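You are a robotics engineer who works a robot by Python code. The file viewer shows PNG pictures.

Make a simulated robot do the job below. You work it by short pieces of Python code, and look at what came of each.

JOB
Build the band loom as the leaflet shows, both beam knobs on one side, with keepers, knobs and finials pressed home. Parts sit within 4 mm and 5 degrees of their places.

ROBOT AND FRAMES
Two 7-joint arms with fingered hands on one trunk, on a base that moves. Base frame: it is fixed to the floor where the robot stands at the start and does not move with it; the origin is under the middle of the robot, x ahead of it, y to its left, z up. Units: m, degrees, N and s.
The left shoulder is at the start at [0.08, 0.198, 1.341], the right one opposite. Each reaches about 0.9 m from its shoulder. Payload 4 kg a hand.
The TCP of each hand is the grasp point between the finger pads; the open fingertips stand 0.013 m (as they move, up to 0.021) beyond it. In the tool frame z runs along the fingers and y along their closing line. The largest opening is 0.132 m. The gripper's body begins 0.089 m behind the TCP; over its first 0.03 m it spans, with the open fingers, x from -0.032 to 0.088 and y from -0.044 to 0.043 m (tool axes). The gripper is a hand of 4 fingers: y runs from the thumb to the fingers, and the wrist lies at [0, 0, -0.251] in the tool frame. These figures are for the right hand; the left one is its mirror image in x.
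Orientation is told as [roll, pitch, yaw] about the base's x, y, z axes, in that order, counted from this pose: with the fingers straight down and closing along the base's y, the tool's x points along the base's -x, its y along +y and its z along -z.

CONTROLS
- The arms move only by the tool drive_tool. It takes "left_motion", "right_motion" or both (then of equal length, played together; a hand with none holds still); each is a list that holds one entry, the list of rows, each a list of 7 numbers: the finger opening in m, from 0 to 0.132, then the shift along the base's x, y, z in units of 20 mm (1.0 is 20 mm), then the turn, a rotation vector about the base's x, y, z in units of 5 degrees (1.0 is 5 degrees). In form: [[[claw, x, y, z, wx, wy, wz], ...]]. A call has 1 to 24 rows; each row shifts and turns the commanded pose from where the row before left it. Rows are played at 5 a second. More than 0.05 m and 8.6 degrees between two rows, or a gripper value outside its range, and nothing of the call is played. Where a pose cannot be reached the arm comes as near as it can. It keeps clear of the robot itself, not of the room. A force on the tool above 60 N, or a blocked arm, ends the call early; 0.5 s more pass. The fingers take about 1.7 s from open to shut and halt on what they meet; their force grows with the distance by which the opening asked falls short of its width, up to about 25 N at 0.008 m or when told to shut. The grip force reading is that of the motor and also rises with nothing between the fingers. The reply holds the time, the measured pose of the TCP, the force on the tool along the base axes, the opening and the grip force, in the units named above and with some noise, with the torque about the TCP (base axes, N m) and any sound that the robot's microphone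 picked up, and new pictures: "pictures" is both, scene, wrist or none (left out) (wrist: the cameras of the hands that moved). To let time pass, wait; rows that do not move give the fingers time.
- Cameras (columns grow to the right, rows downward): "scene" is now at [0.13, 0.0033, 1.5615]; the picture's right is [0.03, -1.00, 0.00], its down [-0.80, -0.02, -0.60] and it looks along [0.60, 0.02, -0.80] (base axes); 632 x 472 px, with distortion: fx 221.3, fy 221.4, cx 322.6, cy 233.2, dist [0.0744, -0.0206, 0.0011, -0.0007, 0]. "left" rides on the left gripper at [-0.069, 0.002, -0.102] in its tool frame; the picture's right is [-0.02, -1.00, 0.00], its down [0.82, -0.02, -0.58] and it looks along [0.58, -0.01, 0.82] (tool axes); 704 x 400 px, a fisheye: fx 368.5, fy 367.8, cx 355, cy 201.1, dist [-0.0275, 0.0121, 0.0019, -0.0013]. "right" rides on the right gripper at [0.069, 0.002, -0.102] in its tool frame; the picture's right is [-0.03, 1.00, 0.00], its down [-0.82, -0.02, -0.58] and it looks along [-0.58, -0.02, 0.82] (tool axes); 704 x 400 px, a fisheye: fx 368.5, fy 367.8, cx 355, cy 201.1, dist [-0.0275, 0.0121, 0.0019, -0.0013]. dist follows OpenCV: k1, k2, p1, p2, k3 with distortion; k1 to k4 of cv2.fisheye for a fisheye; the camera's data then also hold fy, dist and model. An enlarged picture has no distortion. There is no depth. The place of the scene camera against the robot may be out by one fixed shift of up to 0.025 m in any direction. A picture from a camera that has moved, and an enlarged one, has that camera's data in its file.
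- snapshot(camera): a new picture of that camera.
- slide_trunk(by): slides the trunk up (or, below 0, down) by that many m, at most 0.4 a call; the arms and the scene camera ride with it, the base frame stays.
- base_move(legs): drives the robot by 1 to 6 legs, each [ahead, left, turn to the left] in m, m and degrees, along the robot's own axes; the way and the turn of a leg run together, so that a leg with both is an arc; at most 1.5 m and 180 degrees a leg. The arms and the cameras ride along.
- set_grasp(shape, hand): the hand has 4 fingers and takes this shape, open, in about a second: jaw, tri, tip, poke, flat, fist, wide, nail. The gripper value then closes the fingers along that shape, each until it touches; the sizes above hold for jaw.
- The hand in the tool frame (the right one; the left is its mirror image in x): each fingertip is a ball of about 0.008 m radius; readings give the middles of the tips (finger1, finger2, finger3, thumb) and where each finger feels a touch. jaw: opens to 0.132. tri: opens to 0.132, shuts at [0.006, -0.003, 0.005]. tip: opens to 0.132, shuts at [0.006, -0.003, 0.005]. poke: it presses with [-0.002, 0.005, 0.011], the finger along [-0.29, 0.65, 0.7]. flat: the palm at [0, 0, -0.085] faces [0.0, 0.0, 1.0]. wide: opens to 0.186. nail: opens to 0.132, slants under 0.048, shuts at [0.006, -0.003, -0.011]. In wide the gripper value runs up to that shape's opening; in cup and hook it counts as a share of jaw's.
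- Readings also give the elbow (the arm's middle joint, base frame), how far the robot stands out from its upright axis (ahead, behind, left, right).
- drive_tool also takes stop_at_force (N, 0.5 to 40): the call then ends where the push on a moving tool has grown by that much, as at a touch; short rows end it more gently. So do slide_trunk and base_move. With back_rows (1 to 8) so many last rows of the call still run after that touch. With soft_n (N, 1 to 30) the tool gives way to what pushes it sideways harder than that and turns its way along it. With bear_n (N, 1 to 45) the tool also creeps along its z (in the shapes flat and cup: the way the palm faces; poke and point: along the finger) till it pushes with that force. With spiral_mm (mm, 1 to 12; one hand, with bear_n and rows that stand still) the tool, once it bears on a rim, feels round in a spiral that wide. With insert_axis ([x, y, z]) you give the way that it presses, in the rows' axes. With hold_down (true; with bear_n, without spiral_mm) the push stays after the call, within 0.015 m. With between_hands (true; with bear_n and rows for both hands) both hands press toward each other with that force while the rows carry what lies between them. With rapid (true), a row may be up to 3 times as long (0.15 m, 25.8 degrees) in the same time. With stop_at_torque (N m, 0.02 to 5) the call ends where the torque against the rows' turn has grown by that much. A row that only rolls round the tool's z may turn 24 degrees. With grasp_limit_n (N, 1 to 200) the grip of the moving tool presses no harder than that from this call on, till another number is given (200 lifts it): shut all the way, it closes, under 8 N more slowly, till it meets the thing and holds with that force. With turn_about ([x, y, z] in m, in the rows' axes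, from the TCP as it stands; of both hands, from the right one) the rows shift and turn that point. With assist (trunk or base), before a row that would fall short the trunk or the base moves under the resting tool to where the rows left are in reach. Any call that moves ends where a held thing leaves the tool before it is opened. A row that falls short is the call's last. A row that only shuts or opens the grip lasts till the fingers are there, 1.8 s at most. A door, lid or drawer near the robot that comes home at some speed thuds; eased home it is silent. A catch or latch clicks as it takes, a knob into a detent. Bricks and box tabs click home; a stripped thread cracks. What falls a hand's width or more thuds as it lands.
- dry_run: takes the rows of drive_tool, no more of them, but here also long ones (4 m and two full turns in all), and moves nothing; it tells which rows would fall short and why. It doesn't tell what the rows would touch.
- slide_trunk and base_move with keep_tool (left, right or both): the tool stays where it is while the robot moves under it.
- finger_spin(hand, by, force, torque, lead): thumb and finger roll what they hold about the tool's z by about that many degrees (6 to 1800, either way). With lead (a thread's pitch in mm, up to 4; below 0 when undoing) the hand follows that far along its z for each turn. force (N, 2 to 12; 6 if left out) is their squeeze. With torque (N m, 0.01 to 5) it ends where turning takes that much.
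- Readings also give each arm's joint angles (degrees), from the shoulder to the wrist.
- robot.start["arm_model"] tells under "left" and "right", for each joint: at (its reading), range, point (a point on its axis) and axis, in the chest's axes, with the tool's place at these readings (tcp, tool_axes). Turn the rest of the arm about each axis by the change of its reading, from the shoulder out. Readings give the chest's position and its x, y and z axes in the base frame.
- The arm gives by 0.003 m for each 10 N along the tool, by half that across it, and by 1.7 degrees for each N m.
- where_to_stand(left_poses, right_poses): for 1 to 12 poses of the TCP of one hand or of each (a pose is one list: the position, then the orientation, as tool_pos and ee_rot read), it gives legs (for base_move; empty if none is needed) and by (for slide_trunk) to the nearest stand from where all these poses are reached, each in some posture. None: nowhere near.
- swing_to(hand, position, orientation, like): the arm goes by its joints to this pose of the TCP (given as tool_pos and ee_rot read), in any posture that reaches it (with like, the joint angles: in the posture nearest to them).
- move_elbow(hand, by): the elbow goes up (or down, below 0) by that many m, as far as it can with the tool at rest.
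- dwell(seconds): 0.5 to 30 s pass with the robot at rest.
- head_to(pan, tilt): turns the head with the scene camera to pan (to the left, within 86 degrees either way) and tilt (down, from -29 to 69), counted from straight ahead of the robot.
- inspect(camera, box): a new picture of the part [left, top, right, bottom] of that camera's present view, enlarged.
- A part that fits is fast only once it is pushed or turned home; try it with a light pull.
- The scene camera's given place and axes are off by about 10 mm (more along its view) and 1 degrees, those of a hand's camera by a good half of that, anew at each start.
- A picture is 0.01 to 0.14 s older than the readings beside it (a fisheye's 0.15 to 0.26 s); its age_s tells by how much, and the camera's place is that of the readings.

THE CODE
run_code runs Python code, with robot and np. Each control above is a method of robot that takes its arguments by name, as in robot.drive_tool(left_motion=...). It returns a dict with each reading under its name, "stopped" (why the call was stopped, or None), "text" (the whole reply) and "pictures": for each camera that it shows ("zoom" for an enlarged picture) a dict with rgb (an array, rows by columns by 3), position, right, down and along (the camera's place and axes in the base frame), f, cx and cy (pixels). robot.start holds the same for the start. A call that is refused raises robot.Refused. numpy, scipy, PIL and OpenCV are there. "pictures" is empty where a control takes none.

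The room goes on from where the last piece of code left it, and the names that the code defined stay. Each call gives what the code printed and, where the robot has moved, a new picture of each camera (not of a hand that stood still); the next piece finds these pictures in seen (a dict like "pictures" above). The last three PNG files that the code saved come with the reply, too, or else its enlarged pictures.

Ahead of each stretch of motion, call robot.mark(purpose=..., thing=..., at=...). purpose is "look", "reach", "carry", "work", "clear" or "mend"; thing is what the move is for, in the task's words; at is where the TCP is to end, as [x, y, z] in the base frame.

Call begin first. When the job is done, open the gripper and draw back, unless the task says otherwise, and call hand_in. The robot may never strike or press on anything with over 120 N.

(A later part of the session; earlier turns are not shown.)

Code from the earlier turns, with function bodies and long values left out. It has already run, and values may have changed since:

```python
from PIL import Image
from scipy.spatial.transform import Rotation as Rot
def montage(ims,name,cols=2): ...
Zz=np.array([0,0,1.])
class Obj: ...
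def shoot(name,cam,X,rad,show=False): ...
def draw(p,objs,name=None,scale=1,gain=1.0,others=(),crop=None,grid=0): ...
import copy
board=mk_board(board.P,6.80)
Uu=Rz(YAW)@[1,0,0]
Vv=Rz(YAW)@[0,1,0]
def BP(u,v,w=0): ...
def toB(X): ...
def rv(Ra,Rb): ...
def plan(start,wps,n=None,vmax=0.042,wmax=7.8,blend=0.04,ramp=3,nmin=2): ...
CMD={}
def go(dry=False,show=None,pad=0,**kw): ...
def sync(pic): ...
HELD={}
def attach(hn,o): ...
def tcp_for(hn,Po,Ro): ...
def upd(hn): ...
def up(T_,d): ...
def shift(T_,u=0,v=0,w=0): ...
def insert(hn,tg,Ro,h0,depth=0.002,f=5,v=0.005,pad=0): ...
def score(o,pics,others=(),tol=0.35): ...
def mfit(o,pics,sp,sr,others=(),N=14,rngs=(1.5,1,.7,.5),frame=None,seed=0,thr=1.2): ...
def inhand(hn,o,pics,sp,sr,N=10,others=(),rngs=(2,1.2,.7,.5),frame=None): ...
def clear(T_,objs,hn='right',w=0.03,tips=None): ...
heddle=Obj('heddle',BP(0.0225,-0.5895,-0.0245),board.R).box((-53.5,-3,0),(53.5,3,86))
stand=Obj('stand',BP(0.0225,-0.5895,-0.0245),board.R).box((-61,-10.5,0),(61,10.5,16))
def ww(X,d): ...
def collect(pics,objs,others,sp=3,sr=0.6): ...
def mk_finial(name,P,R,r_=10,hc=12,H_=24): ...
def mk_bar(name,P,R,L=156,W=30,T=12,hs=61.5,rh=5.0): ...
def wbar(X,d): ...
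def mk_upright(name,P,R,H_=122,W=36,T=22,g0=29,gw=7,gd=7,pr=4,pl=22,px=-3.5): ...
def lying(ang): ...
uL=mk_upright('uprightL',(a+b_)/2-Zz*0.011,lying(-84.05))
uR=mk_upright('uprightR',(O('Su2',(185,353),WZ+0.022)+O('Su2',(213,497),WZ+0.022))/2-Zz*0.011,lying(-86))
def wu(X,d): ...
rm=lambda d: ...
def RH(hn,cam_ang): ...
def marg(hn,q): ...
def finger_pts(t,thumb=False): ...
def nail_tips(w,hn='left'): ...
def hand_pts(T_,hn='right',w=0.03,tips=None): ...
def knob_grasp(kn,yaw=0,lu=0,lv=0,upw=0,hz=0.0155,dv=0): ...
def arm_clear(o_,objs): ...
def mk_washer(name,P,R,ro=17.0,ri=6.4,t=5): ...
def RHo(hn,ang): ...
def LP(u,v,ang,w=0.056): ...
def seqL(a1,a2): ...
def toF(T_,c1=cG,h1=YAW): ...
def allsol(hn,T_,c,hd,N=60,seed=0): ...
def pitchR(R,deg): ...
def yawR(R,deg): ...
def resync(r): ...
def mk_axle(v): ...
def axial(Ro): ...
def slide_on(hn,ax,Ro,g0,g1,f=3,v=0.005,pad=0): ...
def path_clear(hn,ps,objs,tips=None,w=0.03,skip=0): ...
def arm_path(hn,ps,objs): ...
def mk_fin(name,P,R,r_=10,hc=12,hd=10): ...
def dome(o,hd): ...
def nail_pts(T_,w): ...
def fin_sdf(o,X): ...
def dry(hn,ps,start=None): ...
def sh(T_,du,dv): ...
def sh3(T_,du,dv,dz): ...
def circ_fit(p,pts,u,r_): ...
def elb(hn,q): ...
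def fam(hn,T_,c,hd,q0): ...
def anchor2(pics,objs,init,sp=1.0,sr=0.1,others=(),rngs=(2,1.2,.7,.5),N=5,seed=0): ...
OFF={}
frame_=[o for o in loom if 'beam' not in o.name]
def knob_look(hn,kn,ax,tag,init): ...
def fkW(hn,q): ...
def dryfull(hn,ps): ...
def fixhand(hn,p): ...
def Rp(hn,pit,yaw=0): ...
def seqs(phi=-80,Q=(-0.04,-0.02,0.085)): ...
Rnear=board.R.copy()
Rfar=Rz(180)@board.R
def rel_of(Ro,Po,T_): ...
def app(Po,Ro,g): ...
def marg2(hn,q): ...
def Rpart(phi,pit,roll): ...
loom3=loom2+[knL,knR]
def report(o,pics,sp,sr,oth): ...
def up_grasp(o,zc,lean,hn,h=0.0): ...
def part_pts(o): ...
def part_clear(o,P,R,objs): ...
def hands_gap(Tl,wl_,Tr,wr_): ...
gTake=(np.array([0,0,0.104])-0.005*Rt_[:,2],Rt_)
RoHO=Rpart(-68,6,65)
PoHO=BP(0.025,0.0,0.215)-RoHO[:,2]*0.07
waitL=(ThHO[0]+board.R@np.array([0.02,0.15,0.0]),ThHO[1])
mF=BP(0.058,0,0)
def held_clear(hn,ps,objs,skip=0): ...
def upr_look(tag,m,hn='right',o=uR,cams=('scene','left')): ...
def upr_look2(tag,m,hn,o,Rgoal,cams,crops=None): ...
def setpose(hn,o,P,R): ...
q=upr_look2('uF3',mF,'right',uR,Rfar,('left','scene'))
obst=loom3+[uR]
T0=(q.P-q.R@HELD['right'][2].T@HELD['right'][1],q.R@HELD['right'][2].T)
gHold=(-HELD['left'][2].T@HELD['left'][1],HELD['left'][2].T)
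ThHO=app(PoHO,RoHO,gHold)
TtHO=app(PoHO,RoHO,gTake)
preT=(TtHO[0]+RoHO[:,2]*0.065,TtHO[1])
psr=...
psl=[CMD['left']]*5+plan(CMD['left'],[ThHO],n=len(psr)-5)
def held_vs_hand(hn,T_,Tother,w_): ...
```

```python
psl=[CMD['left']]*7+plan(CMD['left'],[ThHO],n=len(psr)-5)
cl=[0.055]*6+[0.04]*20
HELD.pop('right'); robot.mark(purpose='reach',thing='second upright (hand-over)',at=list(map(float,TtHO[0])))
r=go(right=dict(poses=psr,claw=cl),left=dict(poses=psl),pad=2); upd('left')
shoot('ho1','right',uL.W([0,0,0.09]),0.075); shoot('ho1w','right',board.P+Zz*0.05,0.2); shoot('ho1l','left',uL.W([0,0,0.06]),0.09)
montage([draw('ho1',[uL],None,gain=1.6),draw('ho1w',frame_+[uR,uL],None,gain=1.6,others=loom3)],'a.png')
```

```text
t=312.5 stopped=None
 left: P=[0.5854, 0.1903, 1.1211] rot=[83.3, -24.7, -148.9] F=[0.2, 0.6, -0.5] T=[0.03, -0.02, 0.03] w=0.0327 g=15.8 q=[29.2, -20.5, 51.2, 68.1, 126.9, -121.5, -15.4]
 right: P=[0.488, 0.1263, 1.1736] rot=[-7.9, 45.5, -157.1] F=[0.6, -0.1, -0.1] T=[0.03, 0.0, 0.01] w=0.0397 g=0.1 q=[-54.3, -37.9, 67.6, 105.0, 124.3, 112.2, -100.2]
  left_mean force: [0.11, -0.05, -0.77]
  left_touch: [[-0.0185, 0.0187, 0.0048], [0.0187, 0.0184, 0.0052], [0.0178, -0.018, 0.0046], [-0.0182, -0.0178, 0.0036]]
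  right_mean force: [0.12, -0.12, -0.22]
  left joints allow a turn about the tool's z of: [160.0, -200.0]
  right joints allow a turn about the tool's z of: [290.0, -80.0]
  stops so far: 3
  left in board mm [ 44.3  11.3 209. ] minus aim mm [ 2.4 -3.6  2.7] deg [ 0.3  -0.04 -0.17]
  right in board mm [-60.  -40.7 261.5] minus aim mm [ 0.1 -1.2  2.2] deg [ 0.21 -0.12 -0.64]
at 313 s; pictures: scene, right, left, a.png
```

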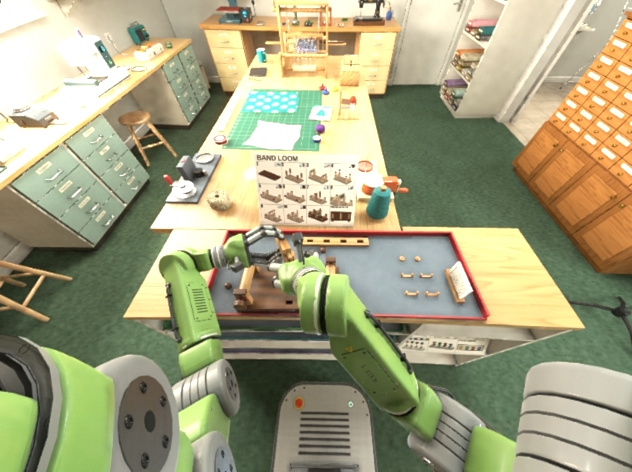

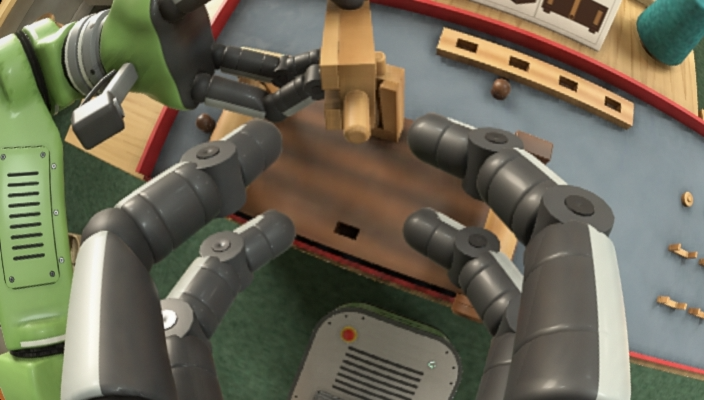

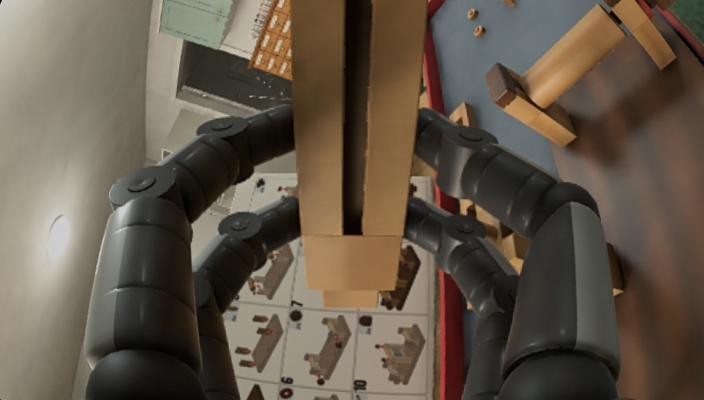

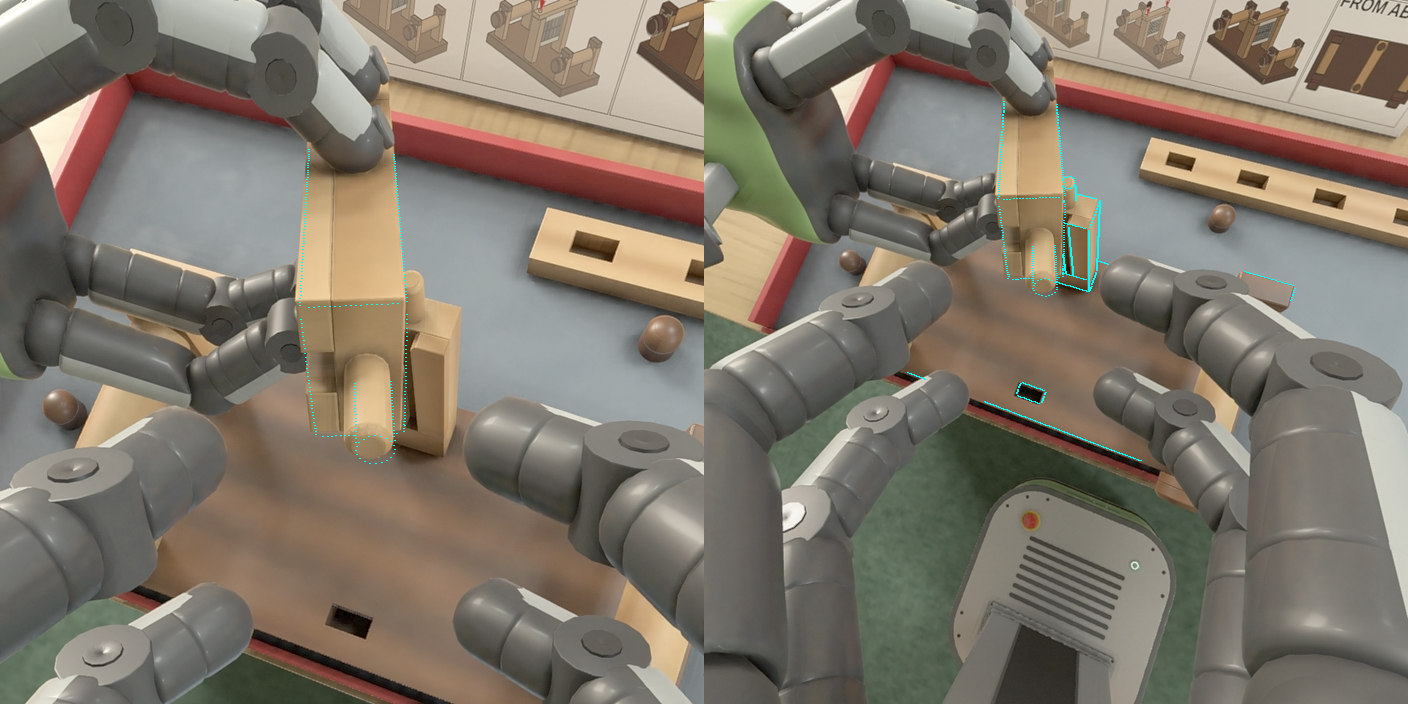

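```python
anchor2(['ho1w','ho1'],[board,uR],(-1,0,-1),others=loom3+[uL]); sync('ho1')
def mk_up2(o,pr=5.0,px=-2.7,pl=24):
    n=mk_upright(o.name,o.P,o.R,121.5,36,21.8,pr=pr,px=px,pl=pl); return n
best=[]
q=copy.copy(uL); q.cyls=[]; q.sil=[]; q.circ=[]; mfit(q,['ho1'],(1.5,1.5,1.5),(0.5,0.5,0.5),N=10)
for pr in(4.5,5,5.5):
    for px in(-3.5,-3,-2.5,-2):
        for pl in(22,24,26):
            n=mk_up2(q,pr,px,pl); n.segs=[]; best.append((round(score(n,['ho1']),3),pr,px,pl))
best.sort(reverse=True); print(best[:5])
n=mk_up2(q,*best[0][1:]); draw('ho1',[n],'a.png',gain=1.6,crop=(250,120,480,480),scale=2.5)
print(np.round((q.P-uL.P)@board.R*1000,2))
```

```text
anchor ('right', 312.5) mm [-0.14  0.36 -2.69] deg [-0.19 -0.26 -0.05] n 777 med 0.07 score 485
 sync right true-cmd mm [-1.18  0.63  0.95] deg [ 0.03 -0.18 -0.68]
   score 0.821 mm [-0.64 -1.43  0.97] deg [-0.02  0.31 -0.52]
   score 0.812 mm [-0.27 -1.35  1.38] deg [ 0.07  0.02 -0.55]
   score 0.809 mm [-0.94 -1.62  0.72] deg [-0.23  0.44 -0.48]
[(np.float64(0.686), 5, -3, 22), (np.float64(0.601), 4.5, -3.5, 22), (np.float64(0.545), 5, -3, 26), (np.float64(0.531), 5, -3, 24), (np.float64(0.413), 5.5, -2.5, 26)]
[-0.64 -1.43  0.97]
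at 313 s; pictures: a.png
```

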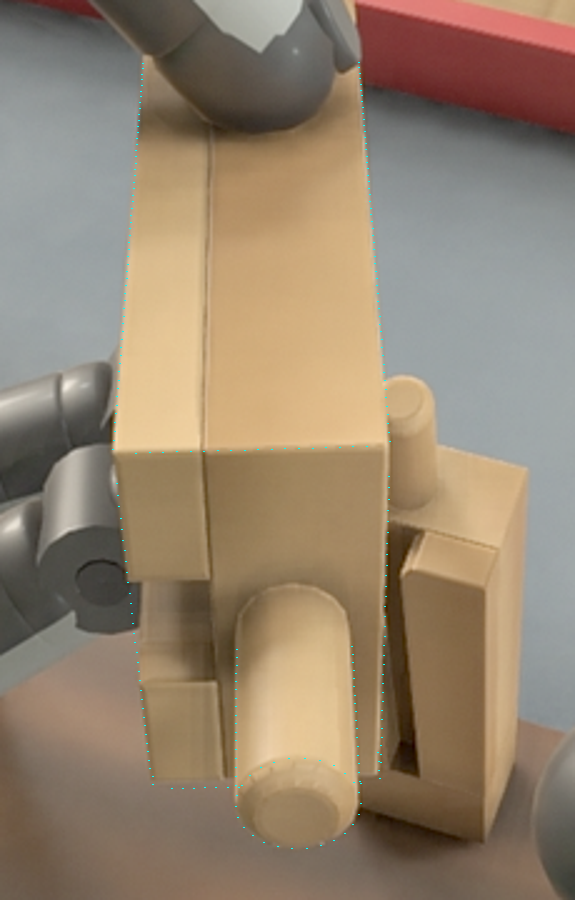

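```python
for o in(uL,uR):
    n=mk_up2(o,5,-3,22.5); o.cyls,o.sil,o.circ=n.cyls,n.sil,n.circ
uL.P,uL.R=q.P.copy(),q.R.copy(); Tt=app(uL.P,uL.R,gTake); print(clear(Tt,[uL],'right',0.04),hands_gap(CMD['left'],0.033,Tt,0.04))
ps=plan(CMD['right'],[(Tt[0]+uL.R[:,2]*0.03,Tt[1]),Tt],vmax=0.018,ramp=2,blend=0.02)
r=go(right=dict(poses=ps+[ps[-1]]*4,claw=[0.04]*(len(ps)+1)+[0.0]*3),grasp_limit_n=16)
print(r['right_fingertips'],r['left_force'],r['left_ft_torque'])
shoot('ho2','right',uL.W([0,0,0.09]),0.07); draw('ho2',[uL],'a.png',gain=1.6)
```

```text
{'uprightL': 8.6} 22.7
t=315.7 stopped=None
 right: P=[0.5393, 0.157, 1.1461] rot=[-8.0, 44.9, -157.2] F=[0.1, 2.7, 0.1] T=[0.05, -0.03, 0.04] w=0.0178 g=16.0 q=[-48.3, -26.8, 62.2, 94.7, 132.5, 104.7, -99.3]
  left_mean force: [0.08, -0.51, -0.92]
  left_touch: [[-0.0187, 0.0178, 0.0045], [0.0187, 0.0187, 0.0053], [0.0174, -0.0183, 0.0052], [-0.0178, -0.018, 0.0041]]
  right_mean force: [0.09, 0.45, 0.29]
  right_touch: [[0.0185, 0.0101, 0.0041], [-0.0175, 0.0096, 0.0051], [-0.0181, -0.0125, 0.005], [0.0179, -0.0122, 0.0054]]
  right joints allow a turn about the tool's z of: [280.0, -80.0]
  stops so far: 3
  right in board mm [ -5.4 -16.3 234. ] minus aim mm [ 1.7 -1.   0. ] deg [ 0.13  0.17 -0.14]
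[[0.0181, 0.0154, 0.0045], [-0.0183, 0.0153, 0.0052], [-0.0175, -0.0173, 0.0054], [0.0178, -0.0176, 0.0045]] [-1.2, -2.4, -0.1] [0.04, -0.02, 0.05]
at 316 s; pictures: scene, right, a.png
```

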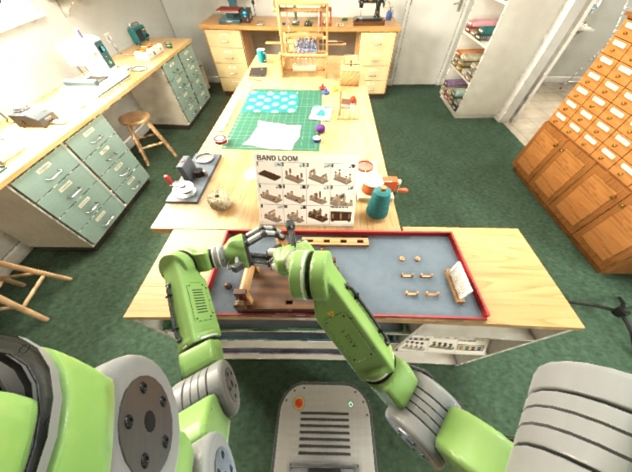

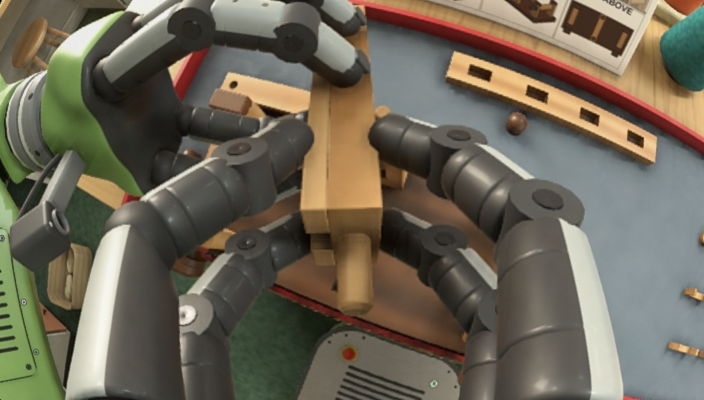

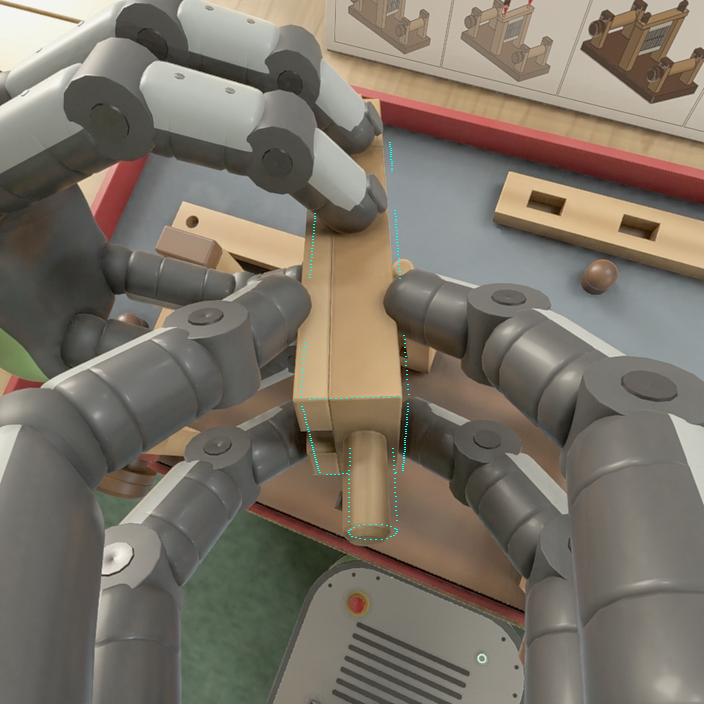

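```python
inhand('right',uL,['ho2'],(1.5,1.5,1.5),(1,1,1),N=10)
mN=BP(-0.059,0,0); overN=tcp_for('right',mN+Zz*0.027,Rnear); T0=CMD['right']; TL=CMD['left']
psl=[TL]+plan(TL,[(TL[0]-TL[1][:,2]*0.06,TL[1]),shift(waitL,w=0.0)],blend=0.02)
mid=(BP(-0.065,-0.02,0.235),Rot.from_rotvec(0.55*rv(T0[1],overN[1])).as_matrix()@T0[1])
psr=[T0]*4+plan(T0,[mid,up(overN,0.035),overN],blend=[0.05,0.02])
n=max(len(psl),len(psr)); pl_=psl+[psl[-1]]*(n-len(psl))
obst=loom3+[uR]
print(len(psl),len(psr),'held',held_clear('right',psr,obst),'L',path_clear('left',psl,obst,w=0.055),'R',path_clear('right',psr,obst,w=0.018))
print([held_vs_hand('right',a,b,0.055) for a,b in zip(psr,pl_)],min(hands_gap(a,0.055,b,0.018) for a,b in zip(pl_,psr)))
arm_path('right',psr+[up(overN,-0.028)],obst); print(dryfull('right',psr+[up(overN,-0.028)]),'|',dryfull('left',psl))
```

```text
score 0.71 mm [-1.37  2.22  1.14] deg [ 0.62 -0.3   0.54]
   score 0.698 mm [-1.38  1.95  0.89] deg [ 0.15 -0.38  0.65]
   score 0.695 mm [-1.45  2.1   1.14] deg [ 0.48 -0.28  0.58]
 in hand mm [ 35.88  -2.67 101.78]
8 24 held {'uprightR': (6.4, 9), 'board': (10.0, 23)} L {'uprightR': (21.6, 0)} R {}
[8.1, 8.1, 14.5, 99, 99, 99, 99, 99, 99, 99, 99, 99, 99, 99, 99, 99, 99, 99, 99, 99, 99, 99, 99, 99] 23.8
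 worst 0.1 min margin 6 arm clear 135 end q [-37.   1.  28.  93. 144. 140.  -9.] max dq 8.0
every row is in reach | every row is in reach
at 316 s; pictures: scene
```

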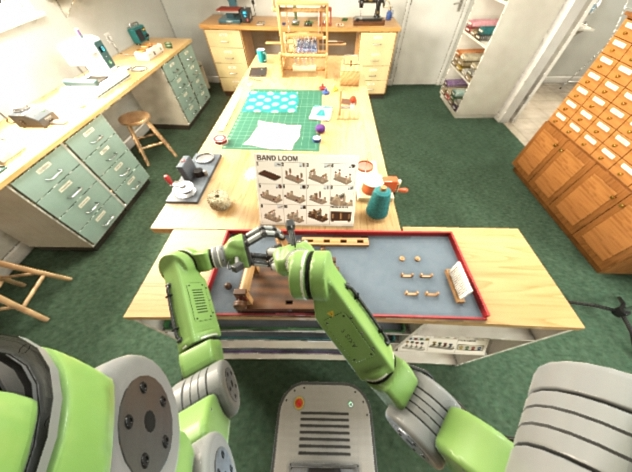

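```python
def Rmix(a,b,s): return Rot.from_rotvec(s*rv(a,b)).as_matrix()@a
wr=[(BP(-0.07,-0.025,0.232),Rmix(T0[1],overN[1],0.2)),(BP(-0.07,-0.012,0.185),Rmix(T0[1],overN[1],0.7)),up(overN,0.012),overN]
psr=[T0]*3+plan(T0,wr,blend=[0.03,0.03,0.01])
n=max(len(psl),len(psr)); pl_=psl+[psl[-1]]*(n-len(psl))
hc=held_clear('right',psr,obst); gp=[held_vs_hand('right',a,b,0.055) for a,b in zip(psr,pl_)]; print(len(psr),hc,gp[:6]); arm_path('right',psr+[up(overN,-0.028)],obst); d_=dryfull('right',psr); print(d_)
if d_.startswith('every') and hc.get('uprightR',(99,))[0]>15:
    HELD.pop('left'); robot.mark(purpose='carry',thing='second upright',at=list(map(float,tcp_for('right',mN,Rnear)[0])))
    r=go(left=dict(poses=psl,claw=0.055),right=dict(poses=psr),pad=2); upd('right')
    if not r['stopped']:
        q=upr_look2('uN1',mN+Uu*0.001,'right',uL,Rnear,('left','scene'))
```

```text
22 {'uprightR': (17.3, 6), 'board': (10.0, 21)} [8.1, 8.1, 14.5, 99, 99, 99]
 worst 0.1 min margin 13 arm clear 139 end q [-37.  -2.  34.  89. 145. 138.  -8.] max dq 7.0
every row is in reach
t=321.7 stopped=None
 left: P=[0.5861, 0.3418, 1.1202] rot=[83.3, -24.6, -148.5] F=[-0.2, 0.6, 0.4] T=[0.0, 0.01, 0.0] w=0.0548 g=0.0 q=[44.3, 3.7, 44.7, 44.6, 143.9, -146.8, -5.4]
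 right: P=[0.4851, 0.1652, 1.048] rot=[0.7, -20.6, 96.5] F=[0.3, -0.8, 0.3] T=[-0.02, -0.06, 0.0] w=0.0178 g=16.1 q=[-37.3, -2.9, 39.8, 87.9, 140.1, 145.0, -12.1]
  left_mean force: [0.25, -0.31, 0.0]
  right_mean force: [-0.11, 0.08, -0.31]
  right_touch: [[0.0185, 0.0102, 0.0048], [-0.0176, 0.0095, 0.0048], [-0.017, -0.0121, 0.0053], [0.018, -0.0118, 0.0046]]
  left joints allow a turn about the tool's z of: [170.0, -190.0]
  right joints allow a turn about the tool's z of: [190.0, -170.0]
  stops so far: 3
  left in board mm [ 63.  161.6 208.1] minus aim mm [ 0.9 -3.   1.8] deg [ 0.18 -0.2  -0.14]
  right in board mm [-58.2  -1.7 135.9] minus aim mm [2.  0.2 0.9] deg [ 0.15 -0.07 -0.25]
anchor ('left', 321.7) mm [-0.61  2.52 -2.04] deg [ 0.03  0.02 -0.09] n 407 med 0.07 score 307
anchor ('scene', 321.7) mm [ 0.12  0.58 -0.39] deg [-0.02  0.   -0.04] n 381 med 0.1 score 287
   score 0.475 mm [ 1.99  0.54 -0.39] deg [-0.05  0.22  0.02]
   score 0.315 mm [ 0.86  0.57 -0.27] deg [ 0.15  0.16 -0.1 ]
   score 0.312 mm [ 1.12  0.13 -0.72] deg [-0.1  -0.05  0.34]
tip - mortise [0.93 0.52 9.61] tilt [-0.05  0.22  0.02] | expected [-1.  0. 10.]
at 322 s; pictures: scene, right, left, a.png
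```

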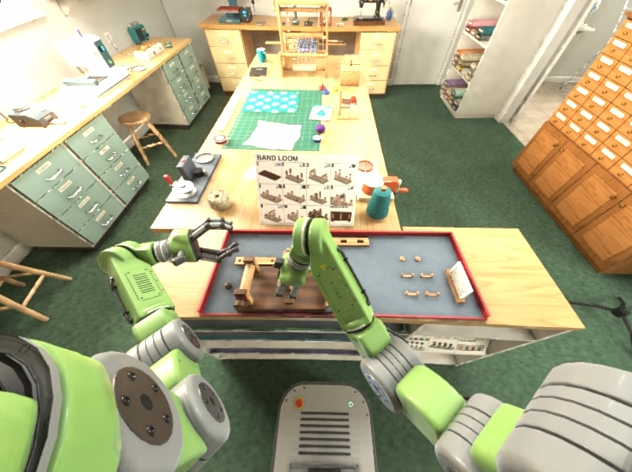

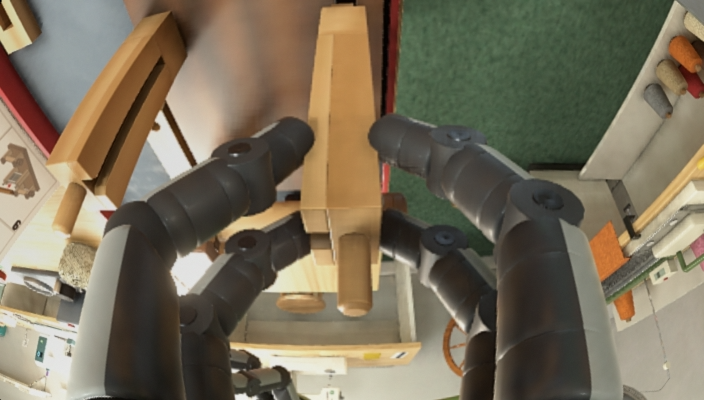

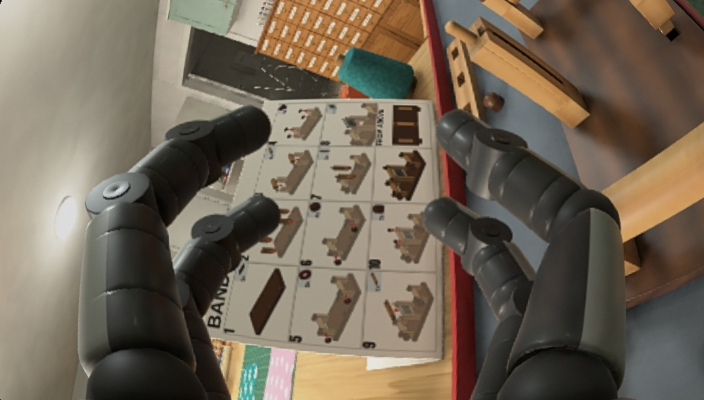

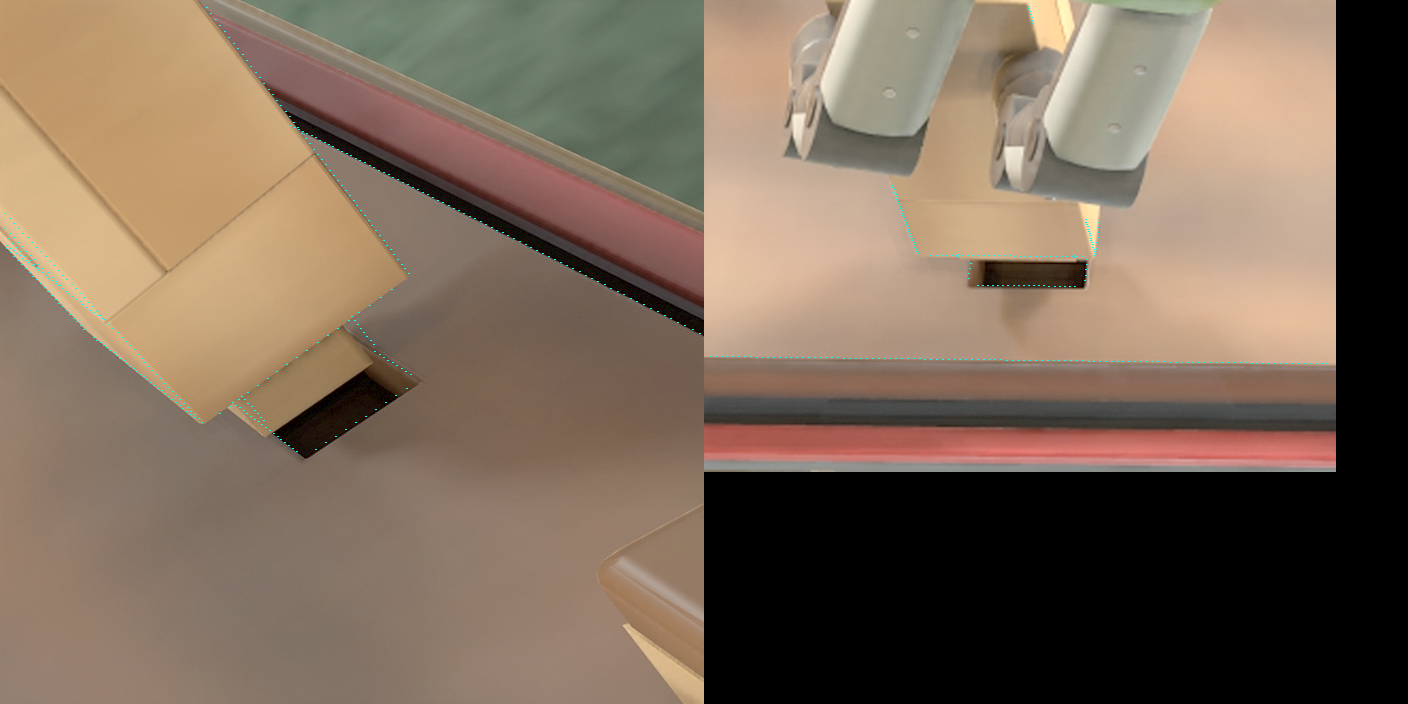

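```python
def fix_tenon(o,dx=0.001):
    if getattr(o,'tfix',0): return
    o.boxes=list(o.boxes); lo,hi=o.boxes[1]; o.boxes[1]=(lo+[dx,0,0],hi+[dx,0,0])
    o.segs=[(a+[dx,0,0],b+[dx,0,0]) if b[2]<-0.01 else (a,b) for a,b in o.segs]
    for a in(-1,1): o.seg((-5,12*a,-17),(7,12*a,-17)); o.seg((1+6*a,-12,-17),(1+6*a,12,-17))
    o.tfix=1
fix_tenon(uL); fix_tenon(uR)
q=copy.copy(uL); q.P=uL.P+Uu*0.002; mfit(q,['uN1left','uN1leftm','uN1scene','uN1scenem'],(0.7,0.7,0.7),(0.3,0.3,0.4),others=loom3+[uR],N=8)
print(np.round((q.W([0.001,0,-0.017])-BP(-0.058,0,0))@board.R*1000,2),np.round(np.degrees(rv(Rnear,q.R))@board.R,2))
setpose('right',uL,q.P,q.R)
r=go(right=dict(wps=[tcp_for('right',mN+Zz*0.020,Rnear)],vmax=0.005,wmax=1.5,ramp=1),pad=3); upd('right')
q=upr_look2('uN2',mN,'right',uL,Rnear,('left','scene'))
```

```text
score 0.548 mm [ 0.04  0.56 -0.42] deg [ 0.01  0.3  -0.45]
   score 0.547 mm [ 0.04  0.58 -0.41] deg [ 0.04  0.3  -0.45]
   score 0.545 mm [-0.03  0.54 -0.5 ] deg [ 0.03  0.31 -0.18]
[1.95 0.55 9.58] [ 0.01  0.3  -0.45]
t=323.0 stopped=None
 right: P=[0.4824, 0.1631, 1.0406] rot=[0.2, -20.5, 97.2] F=[-0.1, 1.0, -1.3] T=[0.05, -0.01, 0.01] w=0.0178 g=16.0 q=[-37.5, -3.6, 38.8, 88.9, 141.1, 143.4, -11.6]
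  left_mean force: [-0.27, -0.12, -0.14]
  right_mean force: [-0.13, 0.06, 0.05]
  right_touch: [[0.018, 0.0098, 0.0045], [-0.0179, 0.0098, 0.0048], [-0.0185, -0.0125, 0.0046], [0.018, -0.012, 0.0052]]
  right joints allow a turn about the tool's z of: [190.0, -170.0]
  stops so far: 3
  right in board mm [-61.2  -3.5 128.5] minus aim mm [-0.9 -1.5  0.5] deg [ 0.05 -0.54  0.28]
anchor ('left', 323.0) mm [-0.29  2.55 -2.11] deg [ 0.02  0.07 -0.11] n 387 med 0.08 score 302
anchor ('scene', 323.0) mm [ 0.39  0.51 -0.78] deg [-0.02  0.02 -0.04] n 378 med 0.09 score 285
   score 0.608 mm [ 0.16 -0.71 -0.56] deg [-0.03 -0.12  0.33]
   score 0.607 mm [ 0.16 -0.76 -0.64] deg [-0.08 -0.1   0.27]
   score 0.607 mm [ 0.16 -0.74 -0.59] deg [-0.06 -0.11  0.32]
tip - mortise [ 0.19 -0.72  2.44] tilt [-0.03 -0.12  0.33] | expected [-0. -0.  3.]
at 323 s; pictures: scene, right, a.png
```

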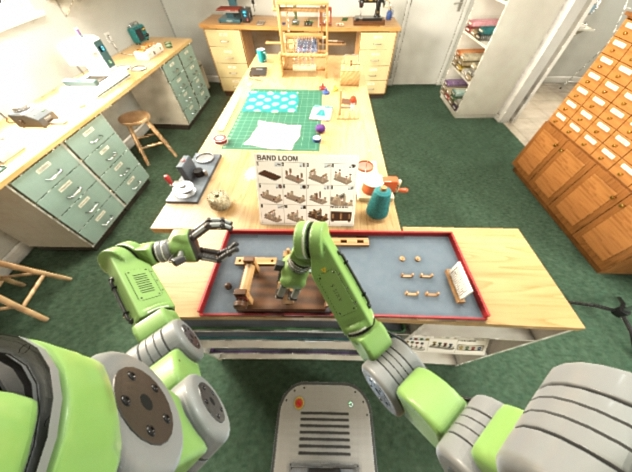

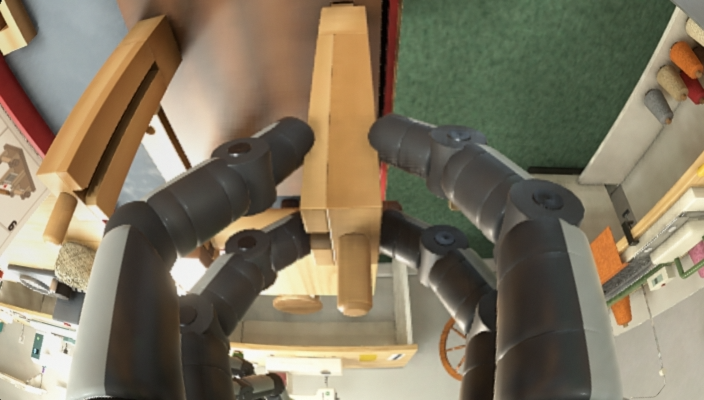

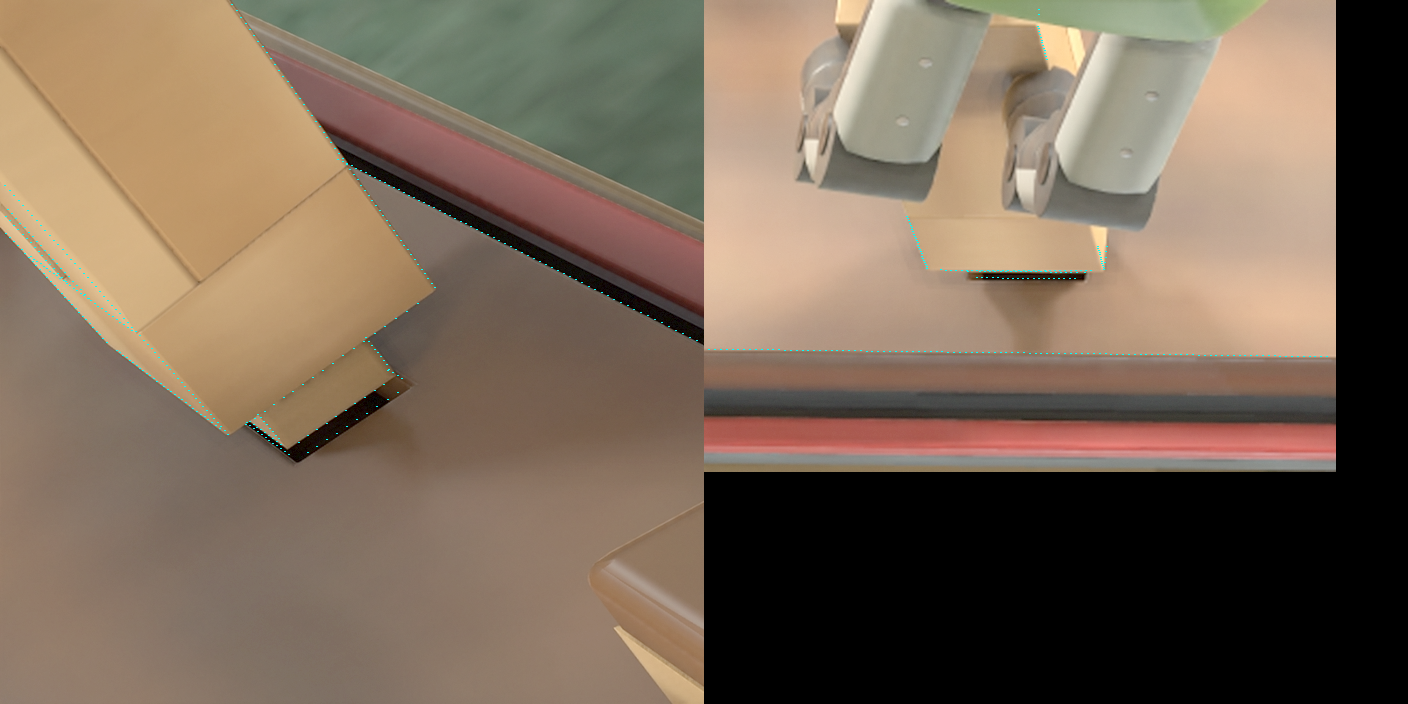

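```python
setpose('right',uL,q.P+Vv*(-0.0001),q.R)
r=insert('right',mN,Rnear,0.0185,depth=0.0012,f=4,v=0.003,pad=2)
q=upr_look2('uN3',mN,'right',uL,Rnear,('left','scene')); print('shoulder',np.round((q.P-mN)@board.R*1000,2))
```

```text
t=325.2 stopped=None
 right: P=[0.4814, 0.1654, 1.0206] rot=[0.1, -20.4, 96.7] F=[0.2, 1.0, 2.0] T=[-0.02, -0.02, -0.02] w=0.0178 g=15.5 q=[-37.7, -3.4, 35.2, 89.7, 144.5, 138.1, -7.9]
  left_mean force: [0.13, -0.1, -0.31]
  right_mean force: [0.29, -0.29, 0.19]
  right_touch: [[0.0179, 0.01, 0.0048], [-0.0177, 0.0102, 0.0054], [-0.0181, -0.0129, 0.0047], [0.018, -0.0118, 0.0058]]
  right joints allow a turn about the tool's z of: [180.0, -170.0]
  stops so far: 3
  right in board mm [-61.9  -1.1 108.5] minus aim mm [-1.6  0.9  1.7] deg [-0.06 -0.64 -0.26]
 left to go mm [-0.4  0.7  0.6]
anchor ('left', 325.2) mm [-0.34  2.61 -2.17] deg [ 0.01  0.05 -0.12] n 304 med 0.06 score 262
anchor ('scene', 325.2) mm [ 0.43  0.15 -0.99] deg [-0.04  0.01 -0.05] n 338 med 0.08 score 259
   score 0.636 mm [ 0.36 -0.37 -0.17] deg [0.52 0.36 0.02]
   score 0.633 mm [ 0.3  -1.37 -0.9 ] deg [0.05 0.38 0.07]
   score 0.625 mm [ 0.39 -0.17  0.19] deg [ 0.19  0.38 -0.01]
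tip - mortise [  0.03   0.51 -16.6 ] tilt [ 0.46 -0.27 -0.24] | expected [ -0.22   0.73 -16.43]
shoulder [-0.05  0.37  0.4 ]
at 326 s; pictures: scene, right, a.png
```

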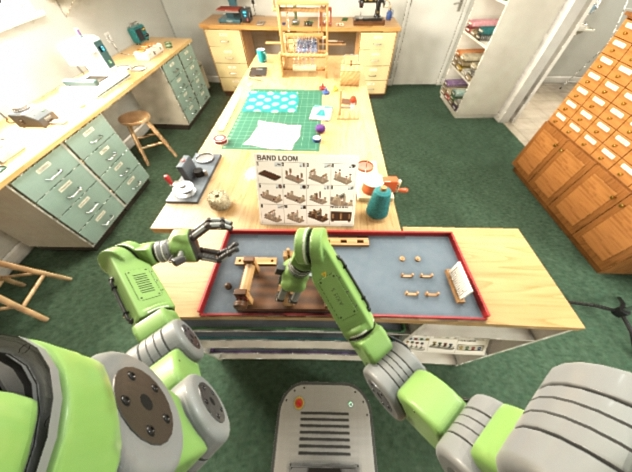

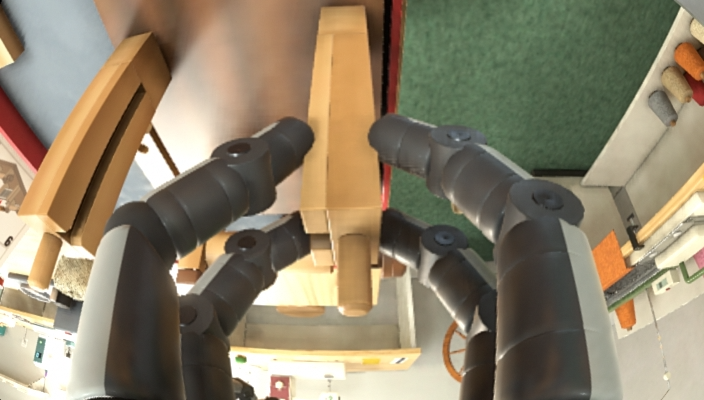

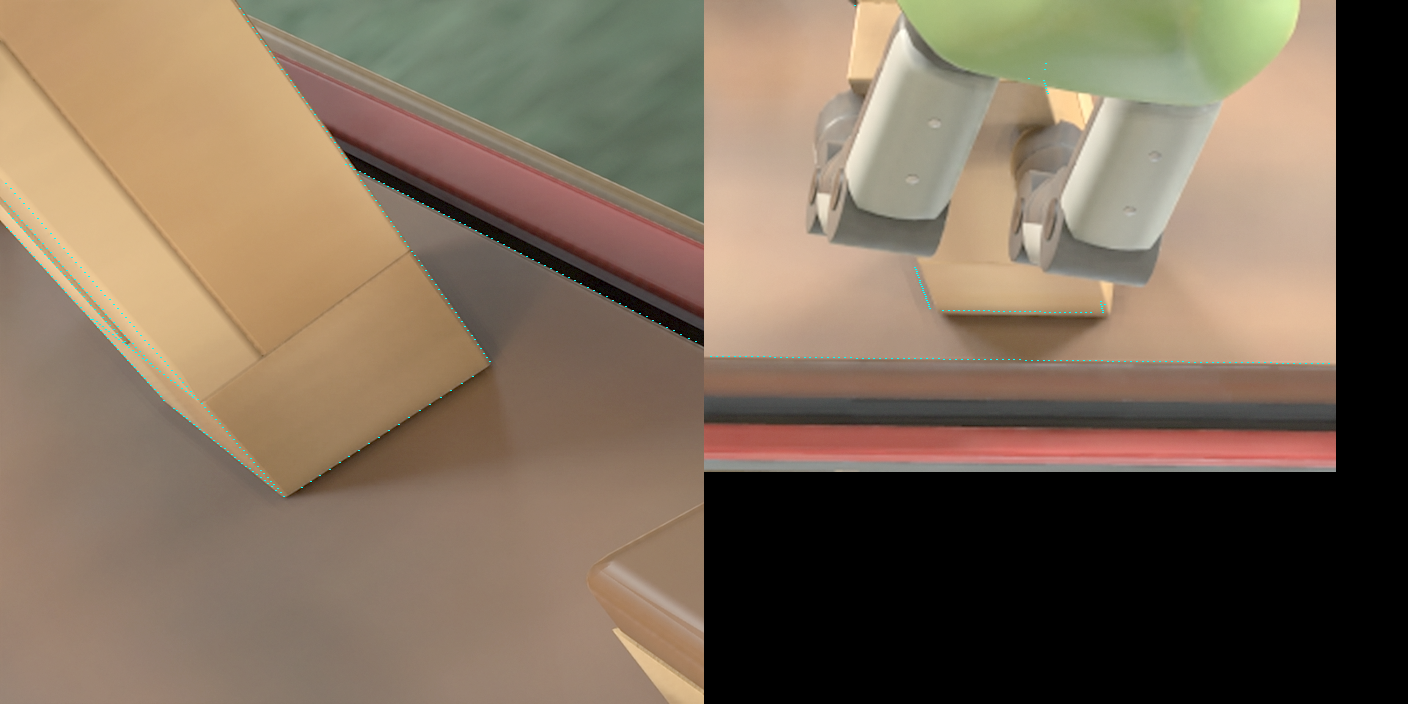

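```python
uL.P,uL.R=BP(-0.059,0,0),Rnear.copy()
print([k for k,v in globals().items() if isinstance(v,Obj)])
hd_=[v for k,v in globals().items() if isinstance(v,Obj) and 'hed' in v.name.lower()]; print([(o.name,np.round(toB(o.P)*1000,1),np.round(board.R.T@o.R,3).tolist(),[(np.round(a*1000,1).tolist(),np.round(b*1000,1).tolist()) for a,b in o.boxes]) for o in hd_+[stand]])
p=robot.inspect(camera='left',box=[320,95,440,200])['pictures']['zoom']; Image.fromarray(p['rgb']).rotate(-90,expand=True).save('a.png')
shoot('hs','scene',BP(0.021,-0.587,0.02),0.08); draw('hs',[],'b.png')
```

```text
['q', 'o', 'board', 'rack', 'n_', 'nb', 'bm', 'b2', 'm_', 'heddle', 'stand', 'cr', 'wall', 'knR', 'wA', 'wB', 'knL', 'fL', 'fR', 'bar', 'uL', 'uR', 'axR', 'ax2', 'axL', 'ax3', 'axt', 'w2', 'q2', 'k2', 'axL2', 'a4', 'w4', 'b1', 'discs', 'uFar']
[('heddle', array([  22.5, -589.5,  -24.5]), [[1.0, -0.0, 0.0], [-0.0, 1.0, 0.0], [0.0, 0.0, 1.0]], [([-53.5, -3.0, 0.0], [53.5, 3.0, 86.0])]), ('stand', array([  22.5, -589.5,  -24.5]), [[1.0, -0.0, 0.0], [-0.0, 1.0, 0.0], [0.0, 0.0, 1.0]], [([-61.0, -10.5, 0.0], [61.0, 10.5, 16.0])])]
at 326 s; pictures: a.png, b.png
```

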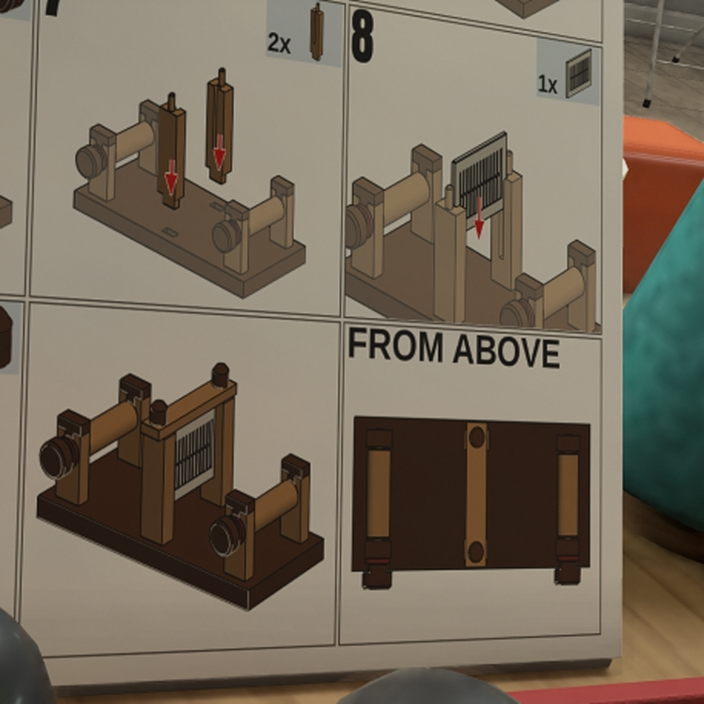

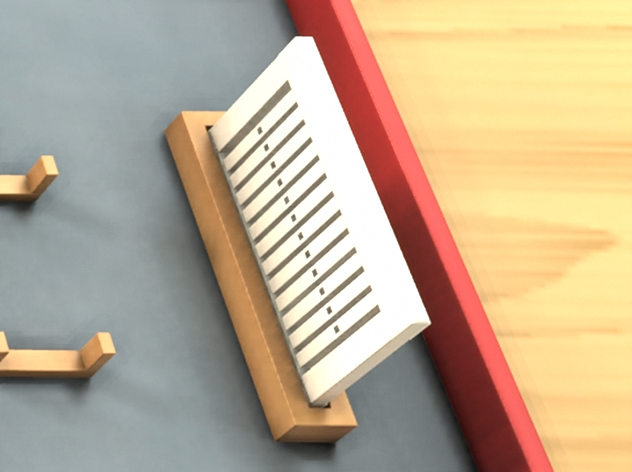

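```python
T0=app(uL.P,uL.R,(-HELD['right'][2].T@HELD['right'][1],HELD['right'][2].T)); print(np.round((T0[0]-CMD['right'][0])@board.R*1000,1)); CMD['right']=(T0[0],CMD['right'][1]); T0=CMD['right']
loom4=loom3+[uR,uL]
RHd=Rp('right',105,180)
def hed_grasp(o,dz=0.073): R=o.R@board.R.T@RHd; return (o.W([0,0,dz])-R[:,2]*0.005,R)
tH=hed_grasp(heddle); print(np.round(board.R.T@RHd,2)); hH=up(tH,0.055)
psr=[T0]+plan(T0,[shift(T0,v=-0.075,w=0.045),(BP(-0.01,-0.36,0.15),Rmix(T0[1],RHd,0.7)),up(hH,0.02),hH],blend=[0.02,0.08,0.02])
print(len(psr),path_clear('right',psr,loom4+[heddle],w=0.045)); arm_path('right',psr+[tH],loom4); print(dryfull('right',psr+[tH]))
```

```text
[0.  0.  1.2]
[[-0.97  0.    0.26]
 [ 0.    1.   -0.  ]
 [-0.26  0.   -0.97]]
20 {'uprightL': (9.7, 0)}
 worst 0.2 min margin 4 arm clear 139 end q [ 39.   5.  22.  86. 145. 127.   9.] max dq 14.0
every row is in reach
at 326 s; pictures: scene
```

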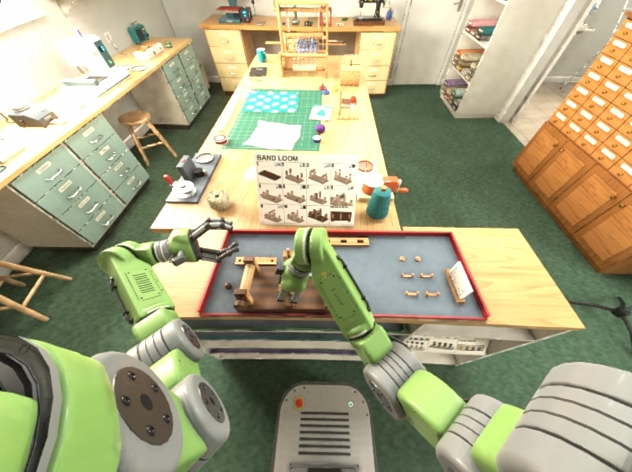

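```python
HELD.pop('right'); robot.mark(purpose='reach',thing='heddle',at=list(map(float,tH[0])))
r=go(right=dict(poses=psr,claw=[0.045]*8+[0.026]*20),pad=2)
shoot('h1','right',heddle.W([0,0,0.055]),0.08); shoot('h1t','right',heddle.W([0.02,0,0.08]),0.04); shoot('h1s','scene',heddle.W([0,0,0.04]),0.08)
montage([draw('h1',[heddle,stand],None),draw('h1t',[heddle],None)],'a.png')
```

```text
t=331.8 stopped=None
 right: P=[0.634, -0.41, 1.0213] rot=[-0.5, -15.1, 7.1] F=[-0.5, 0.6, -0.3] T=[0.0, -0.02, -0.01] w=0.027 g=0.1 q=[38.4, 0.2, 36.8, 81.2, 139.6, 134.3, 4.8]
  left_mean force: [0.17, 0.1, 0.09]
  right_mean force: [-0.13, 0.06, -0.09]
  right joints allow a turn about the tool's z of: [170.0, -180.0]
  stops so far: 3
  right in board mm [  21.4 -590.5  109.2] minus aim mm [ 0.2 -1.   0.8] deg [-0.48 -0.1   0.16]
at 332 s; pictures: scene, right, a.png
```

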